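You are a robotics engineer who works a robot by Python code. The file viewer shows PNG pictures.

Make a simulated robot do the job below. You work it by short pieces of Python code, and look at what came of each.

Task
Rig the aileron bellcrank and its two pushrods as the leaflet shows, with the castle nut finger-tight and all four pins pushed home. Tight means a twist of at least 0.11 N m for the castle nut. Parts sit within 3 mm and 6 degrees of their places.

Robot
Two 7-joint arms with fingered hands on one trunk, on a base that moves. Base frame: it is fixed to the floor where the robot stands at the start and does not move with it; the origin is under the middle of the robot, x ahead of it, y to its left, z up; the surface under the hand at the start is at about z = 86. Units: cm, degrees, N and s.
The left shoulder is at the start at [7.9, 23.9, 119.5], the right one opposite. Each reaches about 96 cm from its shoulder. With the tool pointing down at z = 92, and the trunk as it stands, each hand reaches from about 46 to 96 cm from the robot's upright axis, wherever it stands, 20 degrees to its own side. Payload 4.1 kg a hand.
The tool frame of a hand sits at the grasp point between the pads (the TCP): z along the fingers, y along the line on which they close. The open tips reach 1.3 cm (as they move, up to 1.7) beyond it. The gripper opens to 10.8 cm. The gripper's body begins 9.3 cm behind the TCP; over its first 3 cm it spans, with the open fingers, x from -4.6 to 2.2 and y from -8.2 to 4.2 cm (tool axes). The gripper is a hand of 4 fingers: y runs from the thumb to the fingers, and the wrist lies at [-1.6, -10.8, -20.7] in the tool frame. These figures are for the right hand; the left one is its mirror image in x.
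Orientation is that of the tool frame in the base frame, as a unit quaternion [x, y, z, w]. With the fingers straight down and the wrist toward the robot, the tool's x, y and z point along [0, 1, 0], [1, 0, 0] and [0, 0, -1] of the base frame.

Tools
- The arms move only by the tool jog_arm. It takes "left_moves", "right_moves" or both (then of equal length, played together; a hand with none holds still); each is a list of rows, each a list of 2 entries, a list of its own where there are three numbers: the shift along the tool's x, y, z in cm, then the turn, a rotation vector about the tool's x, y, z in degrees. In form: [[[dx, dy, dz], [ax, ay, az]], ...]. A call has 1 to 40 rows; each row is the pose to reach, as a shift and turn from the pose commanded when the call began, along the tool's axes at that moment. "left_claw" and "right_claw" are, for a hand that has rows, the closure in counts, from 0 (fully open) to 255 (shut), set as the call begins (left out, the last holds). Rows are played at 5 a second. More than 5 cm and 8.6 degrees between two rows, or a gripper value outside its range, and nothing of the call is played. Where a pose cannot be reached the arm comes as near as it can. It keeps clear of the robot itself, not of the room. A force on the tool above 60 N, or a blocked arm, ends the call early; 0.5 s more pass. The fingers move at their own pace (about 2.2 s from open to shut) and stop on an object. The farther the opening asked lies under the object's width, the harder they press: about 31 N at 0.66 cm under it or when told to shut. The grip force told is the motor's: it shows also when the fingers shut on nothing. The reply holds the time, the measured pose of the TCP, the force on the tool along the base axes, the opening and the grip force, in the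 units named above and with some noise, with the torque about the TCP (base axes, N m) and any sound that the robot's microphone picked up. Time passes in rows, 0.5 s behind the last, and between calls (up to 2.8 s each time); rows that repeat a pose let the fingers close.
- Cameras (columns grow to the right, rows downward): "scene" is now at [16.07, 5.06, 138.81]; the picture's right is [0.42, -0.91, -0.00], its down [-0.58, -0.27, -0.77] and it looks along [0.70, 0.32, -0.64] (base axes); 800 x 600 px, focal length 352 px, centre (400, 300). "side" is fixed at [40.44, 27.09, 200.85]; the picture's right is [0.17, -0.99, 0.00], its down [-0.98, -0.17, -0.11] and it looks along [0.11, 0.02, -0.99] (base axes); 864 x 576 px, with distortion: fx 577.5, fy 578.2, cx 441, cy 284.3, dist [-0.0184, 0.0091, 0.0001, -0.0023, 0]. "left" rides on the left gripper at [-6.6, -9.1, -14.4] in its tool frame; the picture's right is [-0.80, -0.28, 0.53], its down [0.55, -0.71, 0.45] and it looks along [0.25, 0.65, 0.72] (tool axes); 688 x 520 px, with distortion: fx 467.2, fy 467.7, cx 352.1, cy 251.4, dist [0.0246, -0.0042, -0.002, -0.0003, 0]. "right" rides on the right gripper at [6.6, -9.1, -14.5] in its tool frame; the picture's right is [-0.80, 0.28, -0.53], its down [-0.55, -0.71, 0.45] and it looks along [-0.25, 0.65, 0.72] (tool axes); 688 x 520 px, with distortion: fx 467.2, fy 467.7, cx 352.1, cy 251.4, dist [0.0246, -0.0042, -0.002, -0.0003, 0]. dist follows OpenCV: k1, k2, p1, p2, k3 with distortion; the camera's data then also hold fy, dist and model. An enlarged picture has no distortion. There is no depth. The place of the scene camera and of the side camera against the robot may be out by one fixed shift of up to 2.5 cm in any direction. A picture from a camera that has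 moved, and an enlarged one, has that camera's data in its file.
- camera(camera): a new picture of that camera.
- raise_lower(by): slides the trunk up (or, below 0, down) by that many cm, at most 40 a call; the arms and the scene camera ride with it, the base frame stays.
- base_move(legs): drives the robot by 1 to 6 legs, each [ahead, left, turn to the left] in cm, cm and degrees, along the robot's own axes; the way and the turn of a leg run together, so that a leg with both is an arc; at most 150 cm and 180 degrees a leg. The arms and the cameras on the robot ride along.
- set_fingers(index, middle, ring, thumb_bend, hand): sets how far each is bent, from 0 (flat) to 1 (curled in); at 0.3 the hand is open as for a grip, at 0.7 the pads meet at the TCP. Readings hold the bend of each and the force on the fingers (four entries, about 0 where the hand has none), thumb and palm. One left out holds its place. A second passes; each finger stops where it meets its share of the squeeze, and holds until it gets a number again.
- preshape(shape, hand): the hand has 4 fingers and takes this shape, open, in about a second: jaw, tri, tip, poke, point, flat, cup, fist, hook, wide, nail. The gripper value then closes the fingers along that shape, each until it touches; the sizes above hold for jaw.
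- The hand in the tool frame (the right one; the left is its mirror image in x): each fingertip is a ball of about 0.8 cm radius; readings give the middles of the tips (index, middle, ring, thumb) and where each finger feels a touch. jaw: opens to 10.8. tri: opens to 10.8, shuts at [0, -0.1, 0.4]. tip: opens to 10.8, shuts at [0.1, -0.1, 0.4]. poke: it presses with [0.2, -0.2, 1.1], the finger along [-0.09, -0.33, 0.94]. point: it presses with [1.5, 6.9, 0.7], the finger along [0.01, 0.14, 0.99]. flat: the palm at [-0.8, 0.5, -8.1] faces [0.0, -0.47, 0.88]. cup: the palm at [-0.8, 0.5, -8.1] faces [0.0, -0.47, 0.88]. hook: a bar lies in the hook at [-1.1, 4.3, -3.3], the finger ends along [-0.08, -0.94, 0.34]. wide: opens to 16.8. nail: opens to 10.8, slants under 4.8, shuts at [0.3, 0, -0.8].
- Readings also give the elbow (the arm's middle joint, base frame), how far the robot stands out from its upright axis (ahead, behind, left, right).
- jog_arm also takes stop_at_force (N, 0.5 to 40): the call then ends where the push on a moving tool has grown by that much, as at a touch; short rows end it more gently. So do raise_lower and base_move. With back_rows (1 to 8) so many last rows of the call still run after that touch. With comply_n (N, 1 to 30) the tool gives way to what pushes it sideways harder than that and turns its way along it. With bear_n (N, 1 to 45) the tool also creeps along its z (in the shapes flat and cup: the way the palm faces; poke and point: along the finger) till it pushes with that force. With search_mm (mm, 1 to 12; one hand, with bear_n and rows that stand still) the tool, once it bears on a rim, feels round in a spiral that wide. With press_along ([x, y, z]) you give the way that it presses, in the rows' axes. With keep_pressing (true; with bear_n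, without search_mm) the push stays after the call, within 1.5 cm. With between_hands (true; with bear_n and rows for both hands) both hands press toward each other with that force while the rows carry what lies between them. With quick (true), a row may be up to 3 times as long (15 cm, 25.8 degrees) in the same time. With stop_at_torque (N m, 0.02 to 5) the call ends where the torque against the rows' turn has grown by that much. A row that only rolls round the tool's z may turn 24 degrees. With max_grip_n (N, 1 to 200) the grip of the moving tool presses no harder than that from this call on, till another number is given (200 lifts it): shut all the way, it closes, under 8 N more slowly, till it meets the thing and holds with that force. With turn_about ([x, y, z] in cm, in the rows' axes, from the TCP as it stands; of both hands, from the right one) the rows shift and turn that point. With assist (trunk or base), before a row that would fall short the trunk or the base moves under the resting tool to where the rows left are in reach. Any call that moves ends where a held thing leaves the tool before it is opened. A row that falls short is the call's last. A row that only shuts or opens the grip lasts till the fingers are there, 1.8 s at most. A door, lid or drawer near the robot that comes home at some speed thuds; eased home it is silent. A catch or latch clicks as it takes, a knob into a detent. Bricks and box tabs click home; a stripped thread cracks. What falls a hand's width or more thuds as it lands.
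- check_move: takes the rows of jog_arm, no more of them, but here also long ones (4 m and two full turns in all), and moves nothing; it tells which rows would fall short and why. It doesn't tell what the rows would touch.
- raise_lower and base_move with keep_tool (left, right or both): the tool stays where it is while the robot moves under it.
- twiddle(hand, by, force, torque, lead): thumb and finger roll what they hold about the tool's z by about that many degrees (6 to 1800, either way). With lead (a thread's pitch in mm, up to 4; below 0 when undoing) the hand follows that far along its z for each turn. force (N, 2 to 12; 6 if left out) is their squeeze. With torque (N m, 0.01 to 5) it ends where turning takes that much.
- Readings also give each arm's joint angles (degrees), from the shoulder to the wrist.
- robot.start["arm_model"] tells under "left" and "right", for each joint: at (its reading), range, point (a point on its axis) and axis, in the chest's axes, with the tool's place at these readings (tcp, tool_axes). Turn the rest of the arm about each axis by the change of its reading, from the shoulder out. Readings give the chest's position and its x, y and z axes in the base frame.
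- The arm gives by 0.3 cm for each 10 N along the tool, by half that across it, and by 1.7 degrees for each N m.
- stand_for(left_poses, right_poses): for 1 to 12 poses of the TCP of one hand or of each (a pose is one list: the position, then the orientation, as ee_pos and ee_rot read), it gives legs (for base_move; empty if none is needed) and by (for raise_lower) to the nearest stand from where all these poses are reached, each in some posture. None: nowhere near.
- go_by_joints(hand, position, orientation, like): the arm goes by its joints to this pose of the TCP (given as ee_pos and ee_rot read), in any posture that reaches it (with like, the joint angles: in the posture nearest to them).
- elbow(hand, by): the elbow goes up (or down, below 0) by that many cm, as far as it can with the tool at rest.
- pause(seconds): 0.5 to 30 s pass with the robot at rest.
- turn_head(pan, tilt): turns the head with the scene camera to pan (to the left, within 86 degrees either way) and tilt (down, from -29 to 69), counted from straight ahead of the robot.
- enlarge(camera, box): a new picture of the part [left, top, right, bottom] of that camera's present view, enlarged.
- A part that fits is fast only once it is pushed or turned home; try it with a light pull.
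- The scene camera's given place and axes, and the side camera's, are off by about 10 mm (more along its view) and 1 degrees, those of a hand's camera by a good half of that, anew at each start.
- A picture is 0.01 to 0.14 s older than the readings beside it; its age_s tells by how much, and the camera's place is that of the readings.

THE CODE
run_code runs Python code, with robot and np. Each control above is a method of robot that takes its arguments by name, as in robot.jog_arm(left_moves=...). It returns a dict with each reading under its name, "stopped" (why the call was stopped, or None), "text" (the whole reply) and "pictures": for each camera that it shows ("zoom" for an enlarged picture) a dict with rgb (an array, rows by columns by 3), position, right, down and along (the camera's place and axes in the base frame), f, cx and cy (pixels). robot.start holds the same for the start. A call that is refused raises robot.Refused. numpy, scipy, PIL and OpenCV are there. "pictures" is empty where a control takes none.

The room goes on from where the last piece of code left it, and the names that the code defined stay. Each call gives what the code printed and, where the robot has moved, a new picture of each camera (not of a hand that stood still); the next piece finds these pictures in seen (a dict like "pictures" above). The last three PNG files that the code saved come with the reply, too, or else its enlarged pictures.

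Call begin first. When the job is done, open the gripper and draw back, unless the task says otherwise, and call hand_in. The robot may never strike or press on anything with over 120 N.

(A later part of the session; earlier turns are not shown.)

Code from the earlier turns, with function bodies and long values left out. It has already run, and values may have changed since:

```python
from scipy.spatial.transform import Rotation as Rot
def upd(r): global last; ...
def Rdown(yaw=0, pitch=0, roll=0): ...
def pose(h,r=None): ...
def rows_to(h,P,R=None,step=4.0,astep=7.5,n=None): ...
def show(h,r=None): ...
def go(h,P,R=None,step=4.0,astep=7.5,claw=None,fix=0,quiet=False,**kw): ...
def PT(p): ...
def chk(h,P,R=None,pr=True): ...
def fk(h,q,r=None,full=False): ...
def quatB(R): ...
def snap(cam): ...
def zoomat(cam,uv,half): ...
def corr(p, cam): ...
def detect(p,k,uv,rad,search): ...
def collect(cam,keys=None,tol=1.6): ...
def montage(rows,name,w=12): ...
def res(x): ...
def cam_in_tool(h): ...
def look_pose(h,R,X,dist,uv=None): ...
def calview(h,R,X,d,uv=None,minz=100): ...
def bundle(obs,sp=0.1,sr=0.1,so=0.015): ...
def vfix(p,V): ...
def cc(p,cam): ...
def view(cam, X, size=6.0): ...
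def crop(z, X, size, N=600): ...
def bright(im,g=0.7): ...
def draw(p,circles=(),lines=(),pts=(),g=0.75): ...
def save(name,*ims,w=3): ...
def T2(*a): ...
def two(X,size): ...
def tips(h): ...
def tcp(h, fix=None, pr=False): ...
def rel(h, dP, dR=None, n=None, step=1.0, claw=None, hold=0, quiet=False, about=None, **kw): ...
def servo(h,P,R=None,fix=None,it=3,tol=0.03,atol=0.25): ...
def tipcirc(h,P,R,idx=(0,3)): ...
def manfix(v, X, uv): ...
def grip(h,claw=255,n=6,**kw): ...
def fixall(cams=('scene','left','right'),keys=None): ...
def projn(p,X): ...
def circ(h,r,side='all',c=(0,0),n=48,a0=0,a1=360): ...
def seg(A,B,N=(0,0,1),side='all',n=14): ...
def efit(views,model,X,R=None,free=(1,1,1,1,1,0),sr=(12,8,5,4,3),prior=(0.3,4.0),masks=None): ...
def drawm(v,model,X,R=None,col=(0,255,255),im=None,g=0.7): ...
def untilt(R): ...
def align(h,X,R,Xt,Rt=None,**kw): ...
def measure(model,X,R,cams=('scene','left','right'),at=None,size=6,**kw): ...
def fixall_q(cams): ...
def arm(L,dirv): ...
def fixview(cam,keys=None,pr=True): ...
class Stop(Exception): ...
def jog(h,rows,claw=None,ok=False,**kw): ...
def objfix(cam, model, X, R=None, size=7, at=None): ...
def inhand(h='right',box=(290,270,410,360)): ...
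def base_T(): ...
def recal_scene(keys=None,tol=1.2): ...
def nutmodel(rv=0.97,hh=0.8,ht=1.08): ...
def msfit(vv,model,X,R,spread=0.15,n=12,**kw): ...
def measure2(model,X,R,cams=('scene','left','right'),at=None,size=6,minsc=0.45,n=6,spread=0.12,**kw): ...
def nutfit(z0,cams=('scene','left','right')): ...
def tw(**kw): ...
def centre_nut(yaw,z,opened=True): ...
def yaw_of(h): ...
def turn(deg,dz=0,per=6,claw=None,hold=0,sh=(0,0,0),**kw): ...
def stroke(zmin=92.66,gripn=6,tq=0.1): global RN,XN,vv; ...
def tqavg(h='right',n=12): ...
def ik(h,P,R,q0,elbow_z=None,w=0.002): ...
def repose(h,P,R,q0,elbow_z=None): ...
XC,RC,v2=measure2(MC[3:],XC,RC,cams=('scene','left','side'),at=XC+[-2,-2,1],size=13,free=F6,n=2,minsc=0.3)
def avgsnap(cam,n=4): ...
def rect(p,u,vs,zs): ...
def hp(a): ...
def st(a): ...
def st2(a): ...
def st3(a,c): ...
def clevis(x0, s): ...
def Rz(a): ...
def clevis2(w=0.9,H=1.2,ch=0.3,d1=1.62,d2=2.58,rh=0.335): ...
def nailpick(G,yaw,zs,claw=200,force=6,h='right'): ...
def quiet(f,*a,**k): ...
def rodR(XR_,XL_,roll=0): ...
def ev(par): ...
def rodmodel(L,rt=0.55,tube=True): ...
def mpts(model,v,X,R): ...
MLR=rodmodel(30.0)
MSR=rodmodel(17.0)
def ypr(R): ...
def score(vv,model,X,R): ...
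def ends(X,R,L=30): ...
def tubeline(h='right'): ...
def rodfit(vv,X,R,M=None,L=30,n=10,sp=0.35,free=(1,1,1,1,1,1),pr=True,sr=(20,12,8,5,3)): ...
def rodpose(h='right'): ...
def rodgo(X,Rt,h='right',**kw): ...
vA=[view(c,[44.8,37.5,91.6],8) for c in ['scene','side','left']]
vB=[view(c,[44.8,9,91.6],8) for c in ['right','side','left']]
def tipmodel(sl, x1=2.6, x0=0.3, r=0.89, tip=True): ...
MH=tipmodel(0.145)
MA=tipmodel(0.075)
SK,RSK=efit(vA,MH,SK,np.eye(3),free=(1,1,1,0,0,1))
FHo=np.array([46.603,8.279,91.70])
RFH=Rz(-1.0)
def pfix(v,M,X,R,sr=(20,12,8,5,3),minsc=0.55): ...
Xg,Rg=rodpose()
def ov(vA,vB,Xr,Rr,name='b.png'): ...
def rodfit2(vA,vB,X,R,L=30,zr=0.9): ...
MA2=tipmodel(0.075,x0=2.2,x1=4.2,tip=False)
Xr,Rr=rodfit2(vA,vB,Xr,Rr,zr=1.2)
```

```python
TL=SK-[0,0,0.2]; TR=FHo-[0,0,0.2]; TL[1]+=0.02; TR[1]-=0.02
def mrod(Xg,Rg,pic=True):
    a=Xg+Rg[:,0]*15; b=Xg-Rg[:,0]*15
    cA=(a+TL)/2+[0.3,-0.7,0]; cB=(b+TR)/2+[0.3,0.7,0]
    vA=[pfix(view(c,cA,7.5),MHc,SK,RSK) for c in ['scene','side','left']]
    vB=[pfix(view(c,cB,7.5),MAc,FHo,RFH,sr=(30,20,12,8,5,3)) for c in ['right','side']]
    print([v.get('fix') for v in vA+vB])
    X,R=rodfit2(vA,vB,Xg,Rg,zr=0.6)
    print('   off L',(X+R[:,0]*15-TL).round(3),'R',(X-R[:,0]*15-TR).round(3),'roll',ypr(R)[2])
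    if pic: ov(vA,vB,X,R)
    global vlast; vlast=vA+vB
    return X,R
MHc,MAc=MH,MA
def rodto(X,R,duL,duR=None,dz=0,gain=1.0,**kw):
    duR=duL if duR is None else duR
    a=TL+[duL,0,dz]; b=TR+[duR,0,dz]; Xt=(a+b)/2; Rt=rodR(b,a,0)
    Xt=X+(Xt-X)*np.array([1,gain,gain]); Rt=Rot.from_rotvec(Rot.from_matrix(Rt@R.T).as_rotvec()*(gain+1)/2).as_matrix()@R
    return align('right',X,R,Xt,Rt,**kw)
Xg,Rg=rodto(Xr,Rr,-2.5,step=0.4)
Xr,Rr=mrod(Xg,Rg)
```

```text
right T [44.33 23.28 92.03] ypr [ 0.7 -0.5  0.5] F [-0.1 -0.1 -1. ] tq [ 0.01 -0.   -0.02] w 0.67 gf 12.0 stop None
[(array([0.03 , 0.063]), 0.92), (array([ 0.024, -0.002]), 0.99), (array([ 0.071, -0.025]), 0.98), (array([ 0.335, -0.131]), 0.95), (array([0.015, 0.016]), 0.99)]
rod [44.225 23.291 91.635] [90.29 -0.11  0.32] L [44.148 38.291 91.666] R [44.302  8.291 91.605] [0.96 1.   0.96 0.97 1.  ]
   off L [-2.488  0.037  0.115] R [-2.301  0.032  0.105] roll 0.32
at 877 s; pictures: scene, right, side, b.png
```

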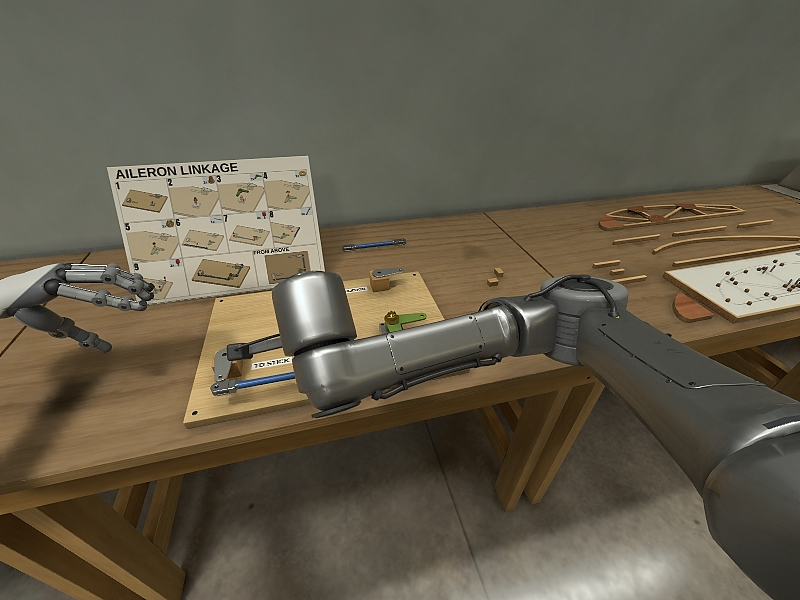

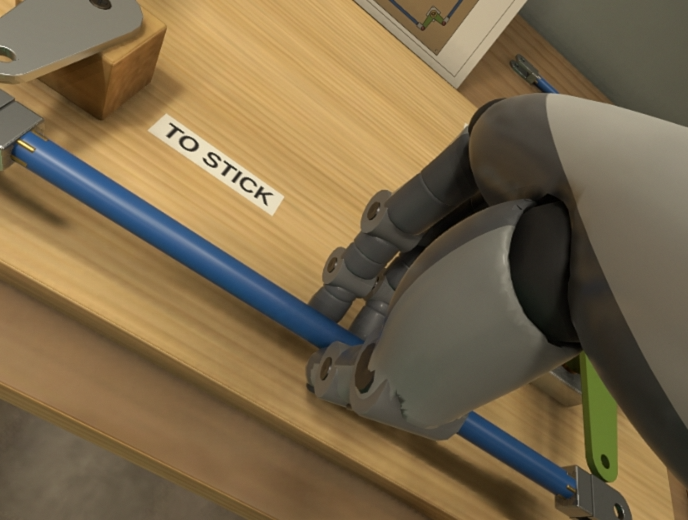

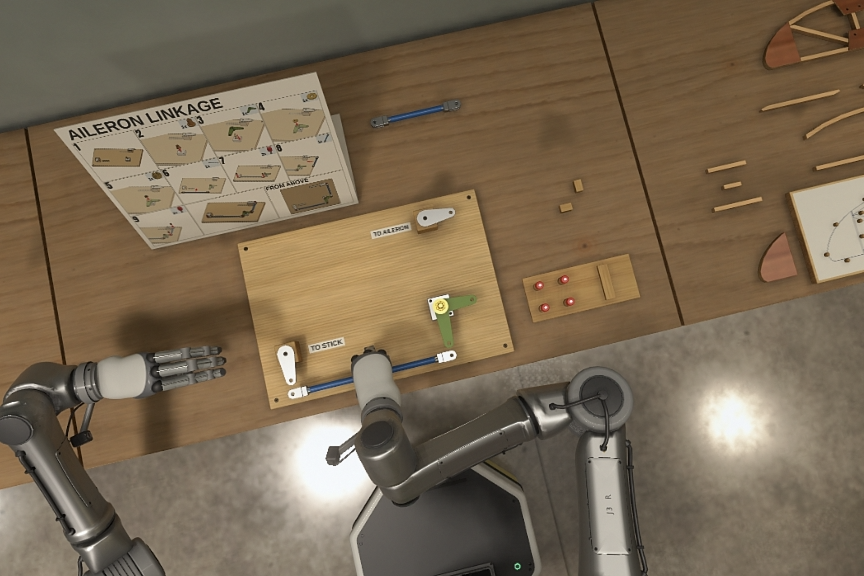

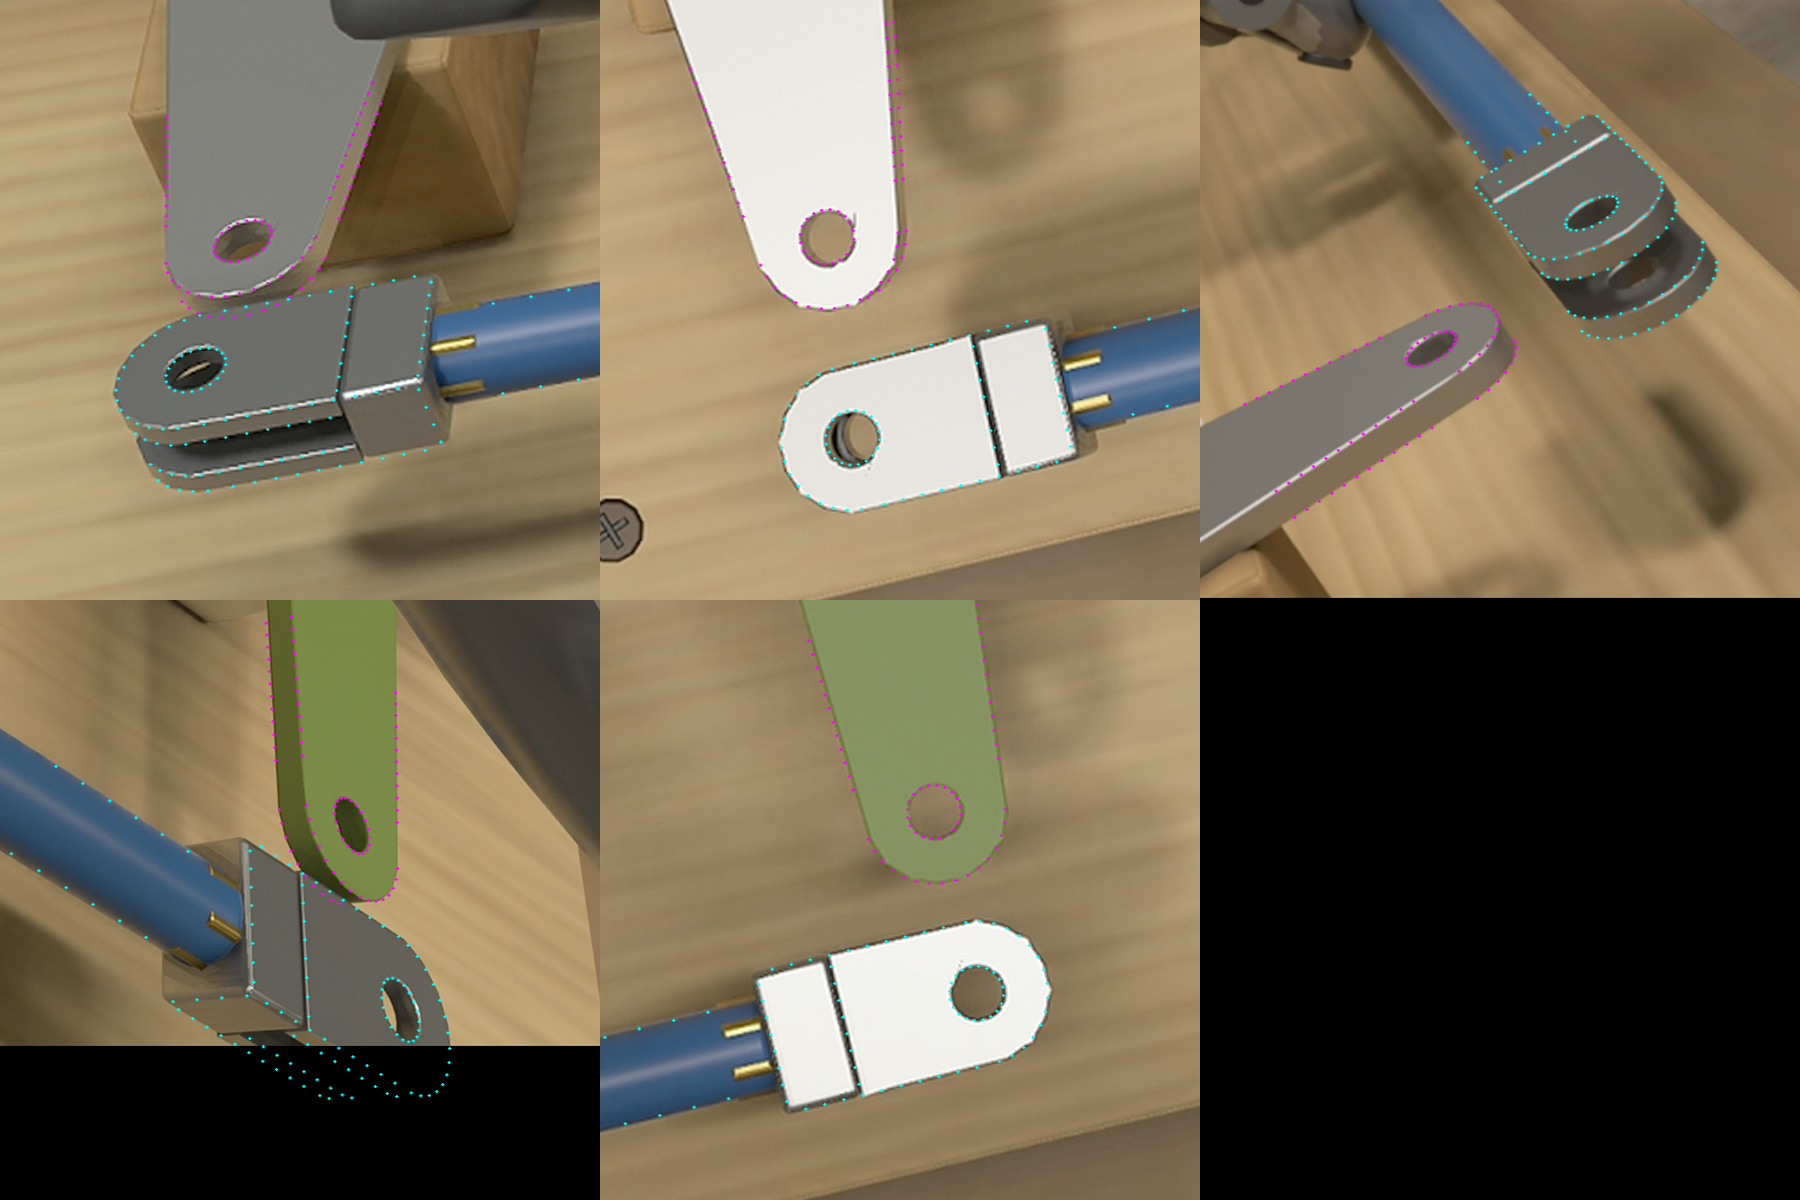

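```python
def visible_model(M,X,R,v,Xr,Rr,L=30):
    out=[]
    for m in M:
        P=(X+m['P']@R.T-Xr)@Rr; c=(v['position']-Xr)@Rr; d=c-P; hid=np.zeros(len(P),bool)
        for z in (0.59,0.29):
            t=(z-P[:,2])/d[:,2]; Q=P+d*t[:,None]; hid|=(t>0)&(np.abs(Q[:,1])<1.0)&(np.abs(Q[:,0])<L/2+1.0)
        if (~hid).any(): out.append({k:(x[~hid] if k in 'PTN' else x) for k,x in m.items()})
    return out
MH3=tipmodel(0.145,x1=3.2); MA3=tipmodel(0.075,x1=3.2)
def mrod(Xg,Rg,pic=True):
    a=Xg+Rg[:,0]*15; b=Xg-Rg[:,0]*15
    cA=(a+TL)/2+[0.4,-0.7,0]; cB=(b+TR)/2+[0.4,0.7,0]
    vA=[view(c,cA,7.5) for c in ['scene','side','left']]; vB=[view(c,cB,7.5) for c in ['right','side']]
    for v in vA: pfix(v,visible_model(MH3,SK,RSK,v,Xg,Rg),SK,RSK,sr=(12,8,5,3))
    for v in vB: pfix(v,visible_model(MA3,FHo,RFH,v,Xg,Rg),FHo,RFH,sr=(30,20,12,8,5,3) if v['cam']=='right' else (8,5,3))
    print([v.get('fix') for v in vA+vB])
    X,R=rodfit2(vA,vB,Xg,Rg,zr=0.4)
    print('   off L',(X+R[:,0]*15-TL).round(3),'R',(X-R[:,0]*15-TR).round(3),'roll',ypr(R)[2])
    if pic: ov(vA,vB,X,R)
    global vlast; vlast=vA+vB
    return X,R
rel('right',[0.25,-0.02,-0.08],[0,0,-0.2],n=2,hold=1)
Xr,Rr=mrod(Xr+[0.25,-0.02,-0.1],Rr)
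```

```text
right T [44.58 23.16 91.81] ypr [ 0.1 -0.6  0.4] F [-0.1  0.5 -0.3] tq [ 0.02 -0.04  0.  ] w 0.66 gf 12.0 stop None
[(array([0.03 , 0.065]), 1.0), (array([ 0.023, -0.003]), 0.98), (array([ 0.073, -0.012]), 0.97), (array([ 0.152, -0.081]), 1.0), (array([0.042, 0.012]), 1.0)]
rod [44.43  23.254 91.512] [89.72 -0.08  1.22] L [44.503 38.254 91.531] R [44.358  8.254 91.492] [0.94 1.   0.95 1.   1.  ]
   off L [-2.133  0.001 -0.019] R [-2.245 -0.005 -0.008] roll 1.22
at 879 s; pictures: scene, side, b.png
```

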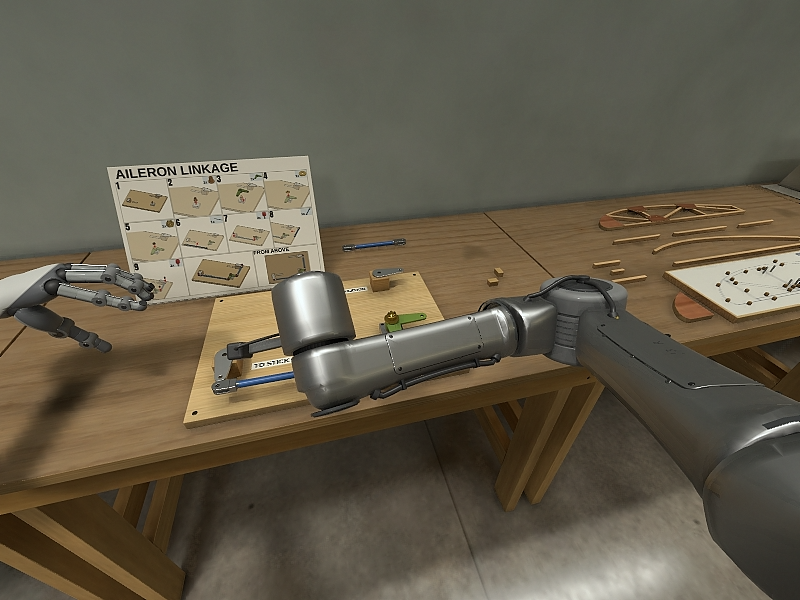

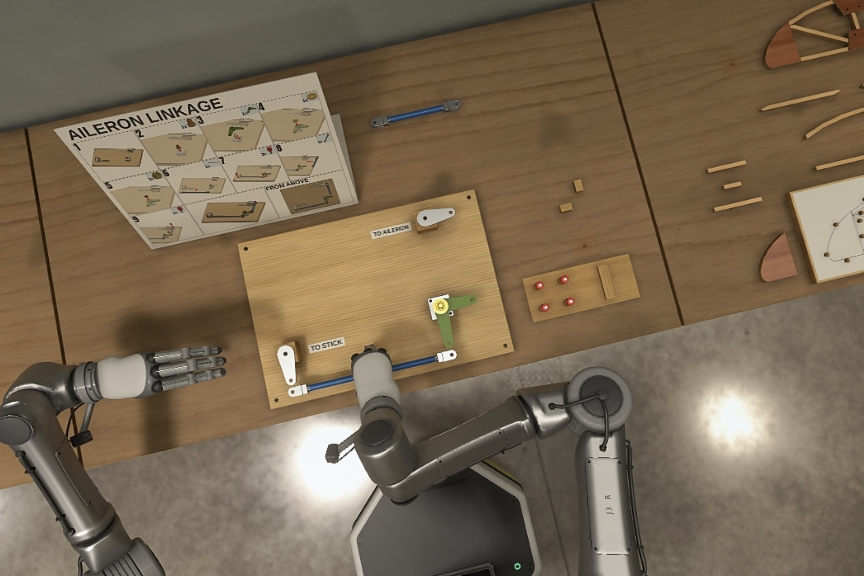

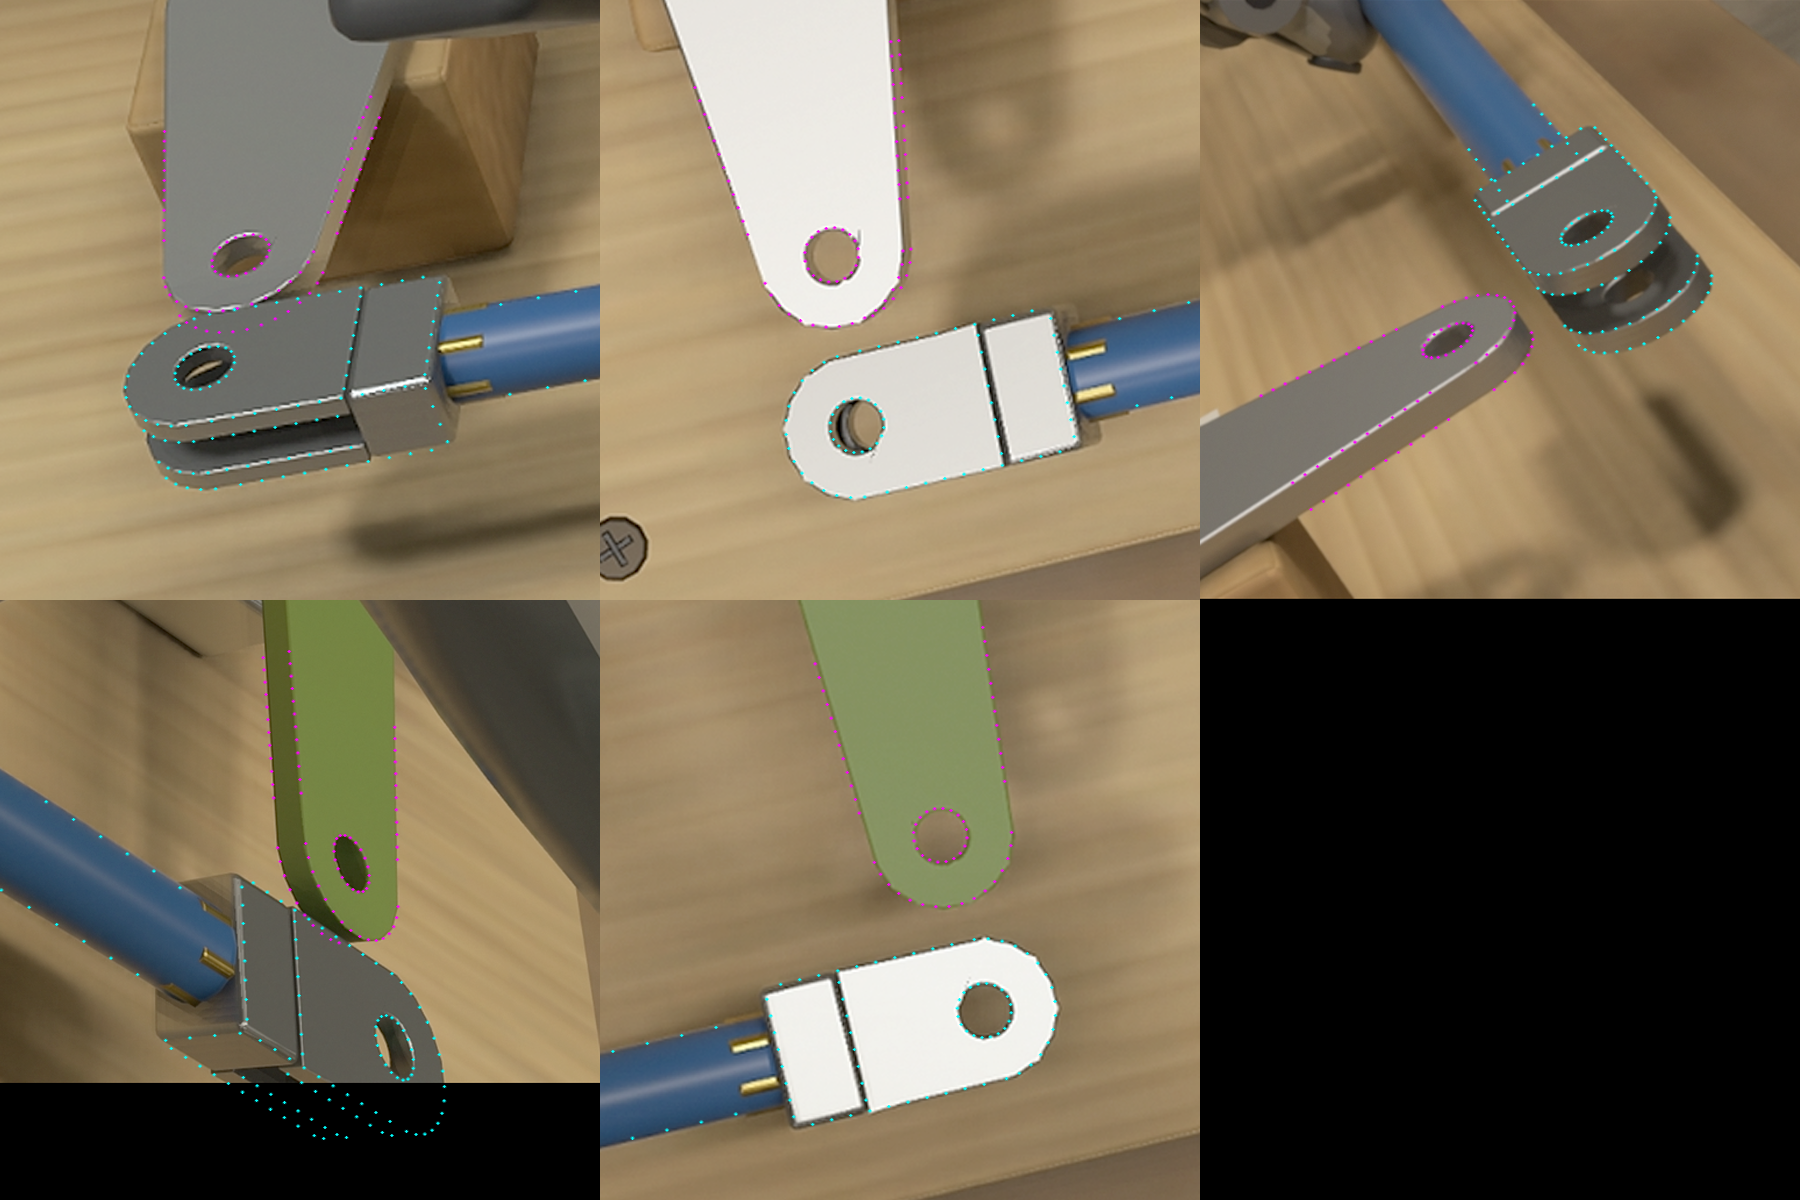

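```python
rel('right',[0.7,0,0.01],n=5,hold=1,stop_at_force=4)
Xr,Rr=mrod(Xr+[0.7,0,0],Rr)
```

```text
right T [45.18 23.35 91.87] ypr [ 0.1 -0.6  0.4] F [-0.3 -0.6 -0.3] tq [-0.03  0.01  0.02] w 0.66 gf 12.1 stop None
[(array([0.012, 0.065]), 0.99), (array([0.004, 0.002]), 0.99), (array([ 0.072, -0.016]), 0.99), (array([ 0.067, -0.178]), 1.0), (array([ 0.008, -0.035]), 0.99)]
rod [45.023 23.326 91.636] [89.85 -0.13  1.11] L [45.062 38.326 91.669] R [44.984  8.326 91.603] [0.91 0.97 0.95 1.   1.  ]
   off L [-1.574  0.073  0.119] R [-1.619  0.067  0.103] roll 1.11
at 880 s; pictures: scene, right, side, b.png
```

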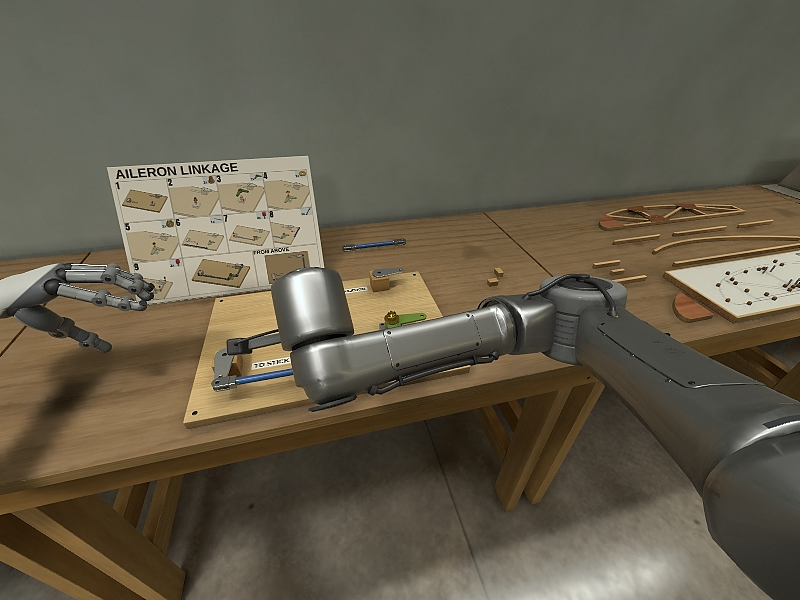

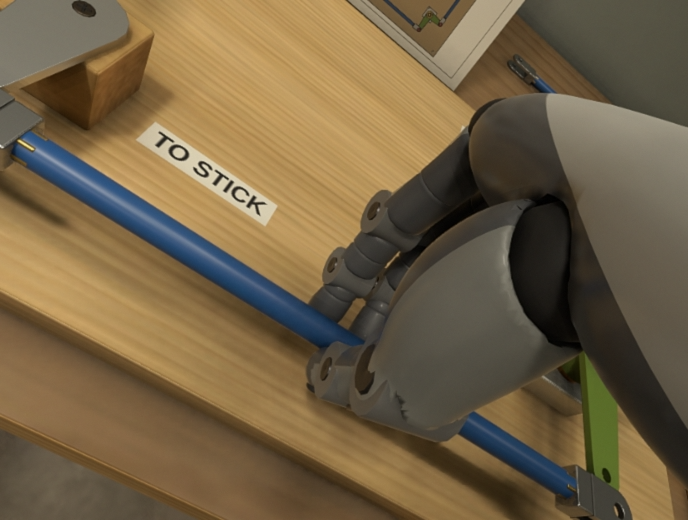

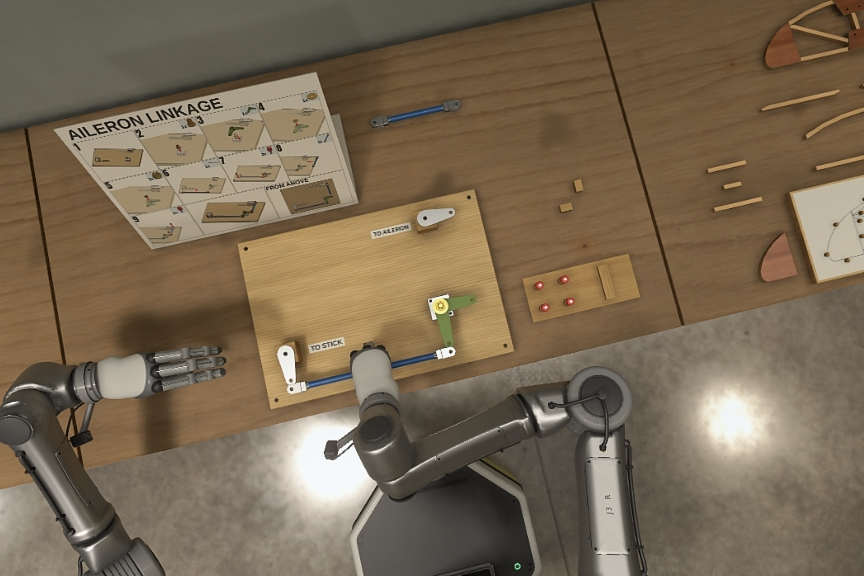

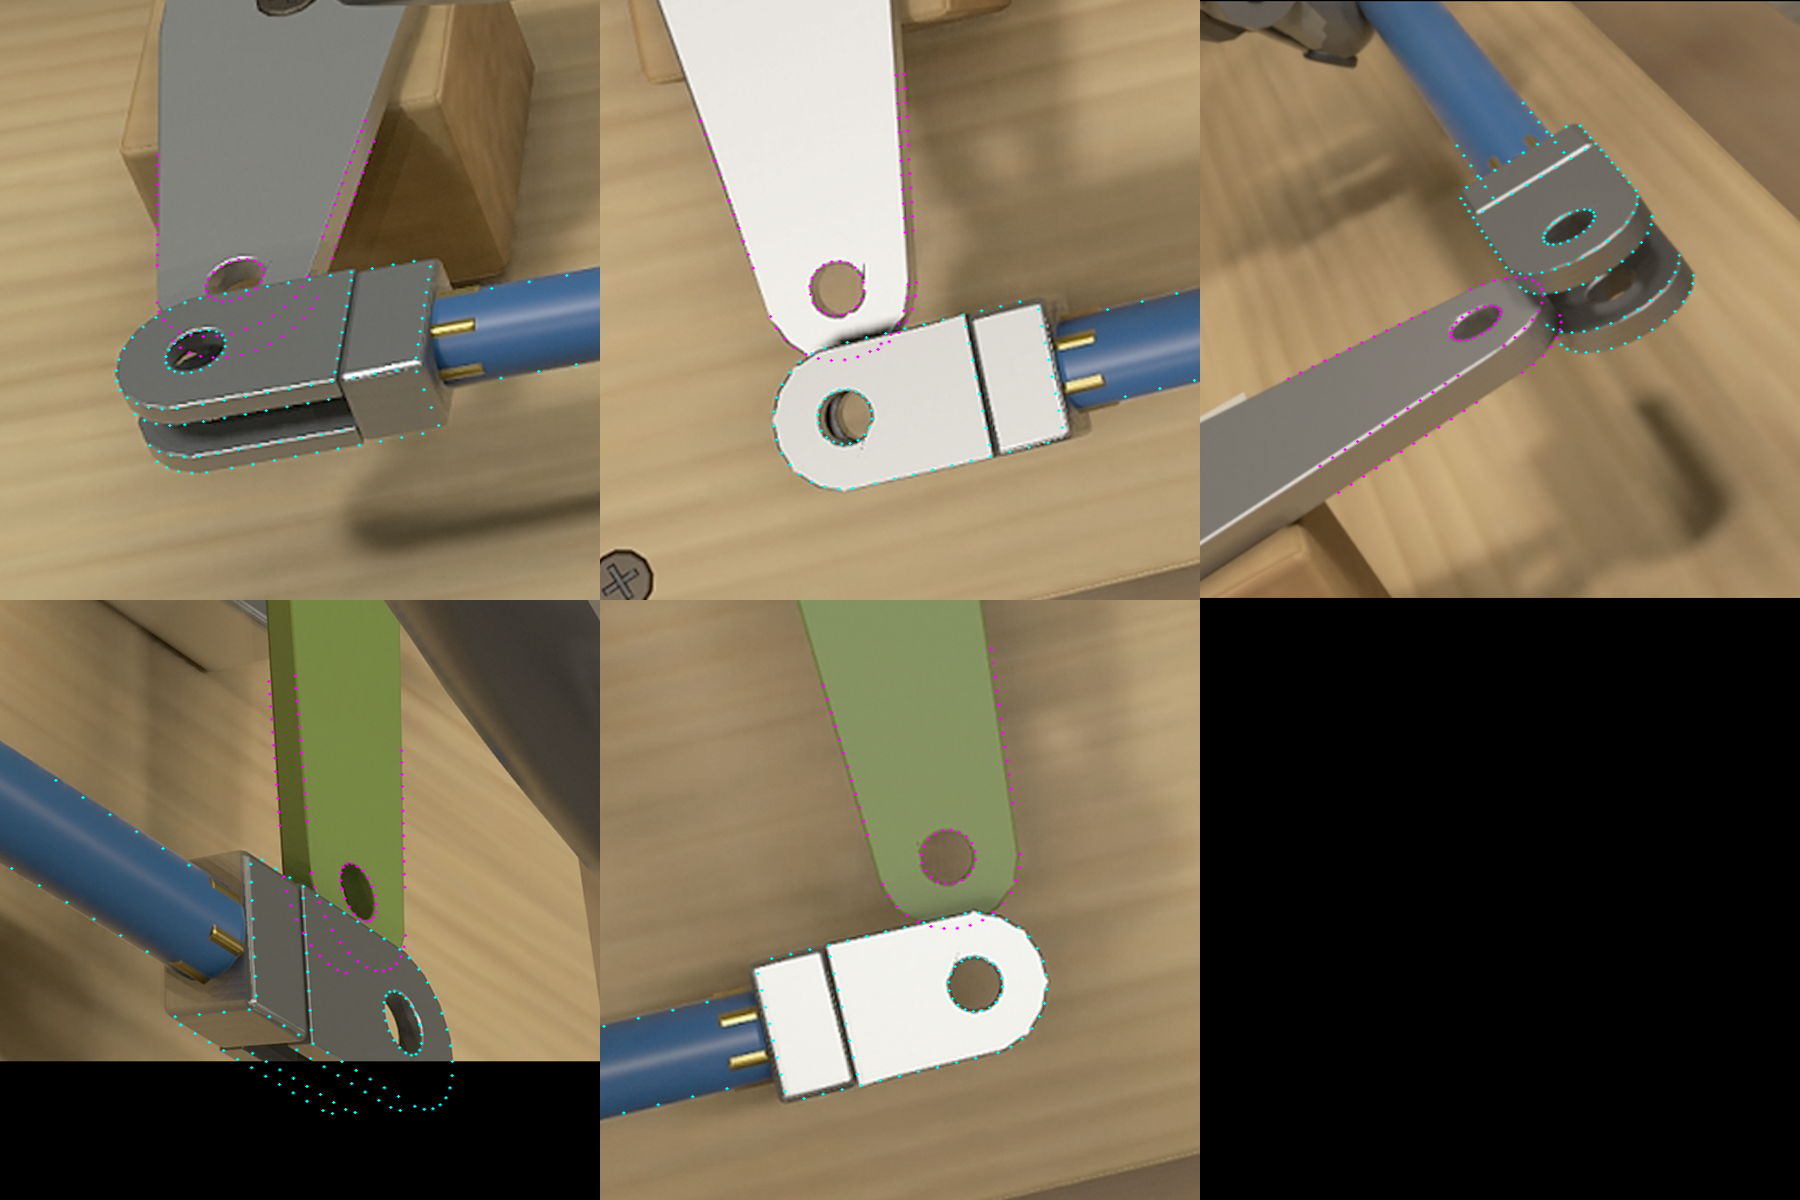

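```python
rel('right',[0.9,-0.03,-0.06],n=6,hold=1,stop_at_force=4)
Xr,Rr=mrod(Xr+[0.9,-0.03,-0.07],Rr)
```

```text
right T [46.   23.17 91.74] ypr [ 0.1 -0.6  0.4] F [-0.2  0.8 -1.3] tq [ 0.03  0.02 -0.02] w 0.58 gf 12.0 stop None
[(array([0.029, 0.071]), 1.0), (array([ 0.116, -0.004]), 0.98), (array([-0.032,  0.018]), 0.96), (array([0.391, 0.154]), 1.0), (array([-0.025,  0.031]), 0.9)]
rod [45.824 23.176 91.347] [90.87 -1.36  0.01] L [45.595 38.17  91.703] R [46.052  8.182 90.99 ] [0.96 0.99 0.3  0.62 1.  ]
   off L [-1.04  -0.083  0.153] R [-0.551 -0.077 -0.51 ] roll 0.01
at 882 s; pictures: scene, right, side, b.png
```

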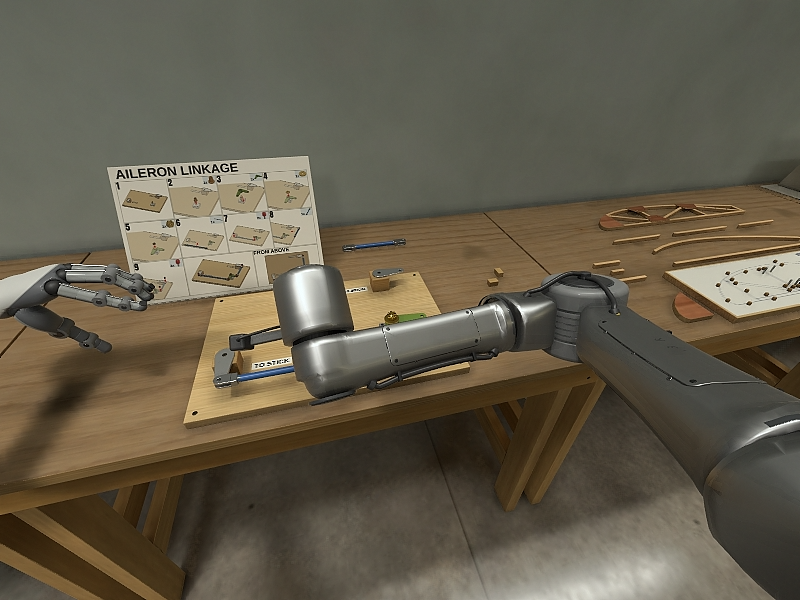

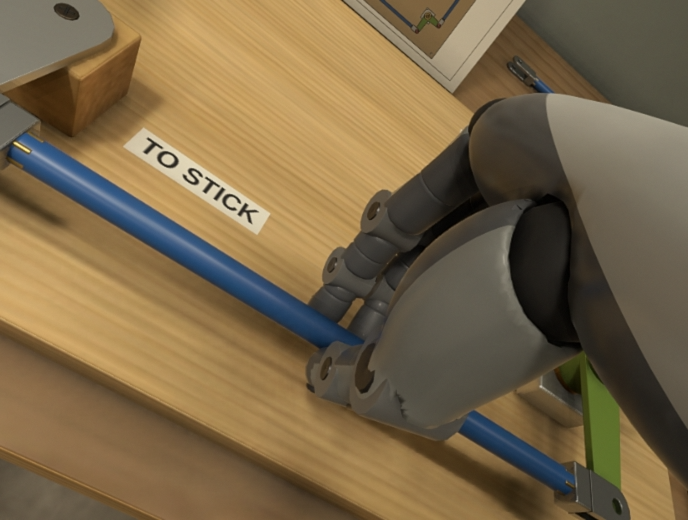

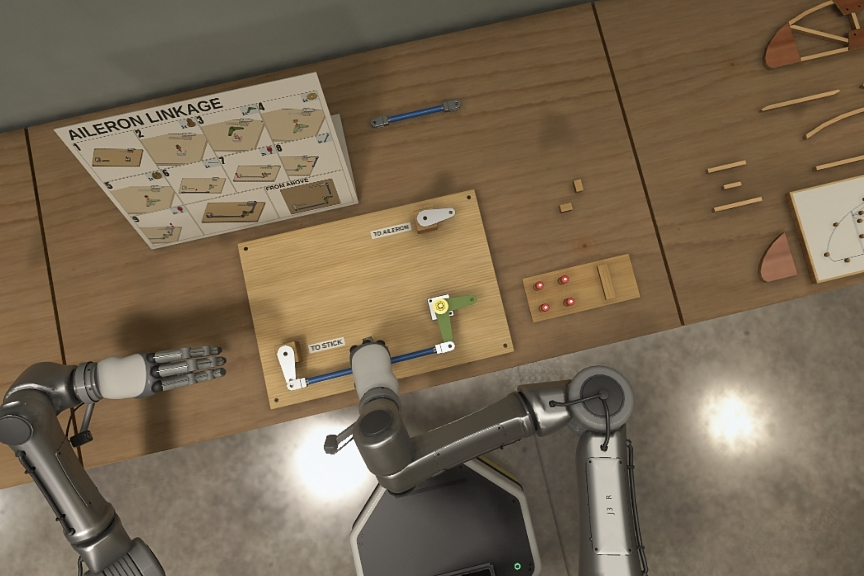

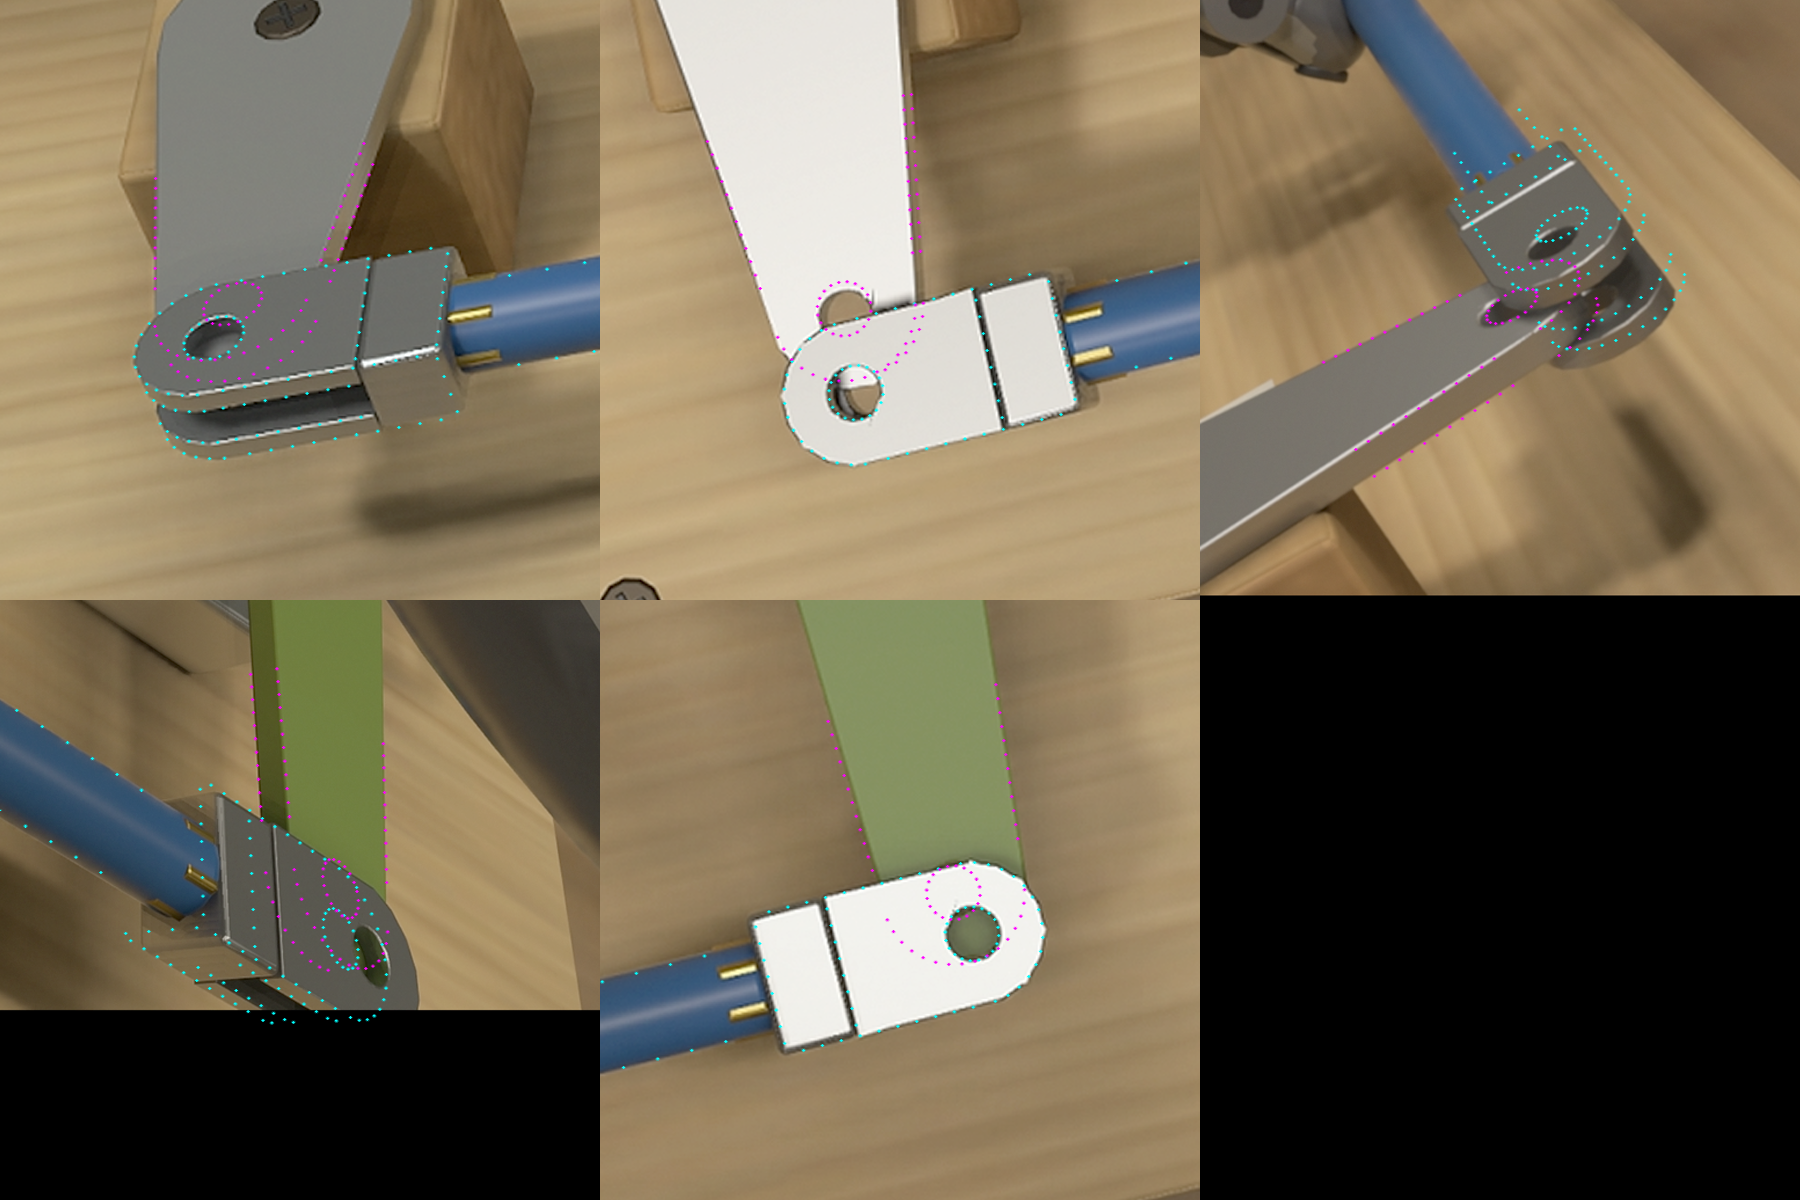

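```python
MHs=tipmodel(0.145,x0=1.3,x1=3.4,tip=False); MAs=tipmodel(0.075,x0=1.3,x1=3.4,tip=False)
def mrod2(Xg,Rg,extra=True):
    vv=[view('side',TL+[0.8,-0.5,0],6.5),view('side',TR+[0.8,0.5,0],6.5)]
    a=Xg+Rg[:,0]*15; b=Xg-Rg[:,0]*15; a[2]=TL[2]-0.04; b[2]=TR[2]-0.04
    best=None
    for da in (0,-.2,.2):
        for db in (0,-.2,.2):
            X,R=quiet(efit,vv,MLR,(a+b)/2+[(da+db)/2,0,0],rodR(b+[db,0,0],a+[da,0,0]),free=(1,1,0,0,0,1),sr=(12,8,5,3)); sc=score(vv,MLR,X,R)
            if best is None or sum(sc)>sum(best[0]): best=(sc,X,R)
    sc,X,R=best
    h1,_=quiet(efit,vv[:1],MHs,SK,RSK,free=(0,1,0,0,0,0),sr=(12,8,5,3)); h2,_=quiet(efit,vv[1:],MAs,FHo,RFH,free=(0,1,0,0,0,0),sr=(12,8,5,3))
    print('L',(X+R[:,0]*15-h1)[:2].round(3),'R',(X-R[:,0]*15-h2)[:2].round(3),'plates v',(h1-SK)[1].round(3),(h2-FHo)[1].round(3),np.round(sc,2))
    ims=[drawm(vv[0],MHs,h1,RSK,(255,0,255),drawm(vv[0],MLR,X,R)),drawm(vv[1],MAs,h2,RFH,(255,0,255),drawm(vv[1],MLR,X,R))]
    z=[view('side',X+R[:,0]*15+[0,0,.6],2.5),view('side',X-R[:,0]*15+[0,0,.6],2.5)]
    save('b.png',*ims,*z,w=2)
    return X,R
Xr,Rr=mrod2(Xr,Rr)
rel('right',[0.55,0.03,0.0],[0,0,-0.5],n=4,hold=1,stop_at_force=4)
Xr,Rr=mrod2(Xr+[0.55,0,0],Rz(-0.5)@Rr)
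```

```text
L [-0.924 -0.025] R [-0.578 -0.038] plates v 0.004 -0.027 [0.97 1.  ]
right T [46.77 23.2  91.81] ypr [-0.4 -0.5  0.3] F [ 0.3 -0.3 -1. ] tq [ 0.02 -0.02  0.02] w 0.67 gf 12.0 stop None
L [ 0.051 -0.044] R [-0.411 -0.06 ] plates v 0.007 -0.019 [0.48 1.  ]
at 884 s; pictures: scene, right, side, b.png
```

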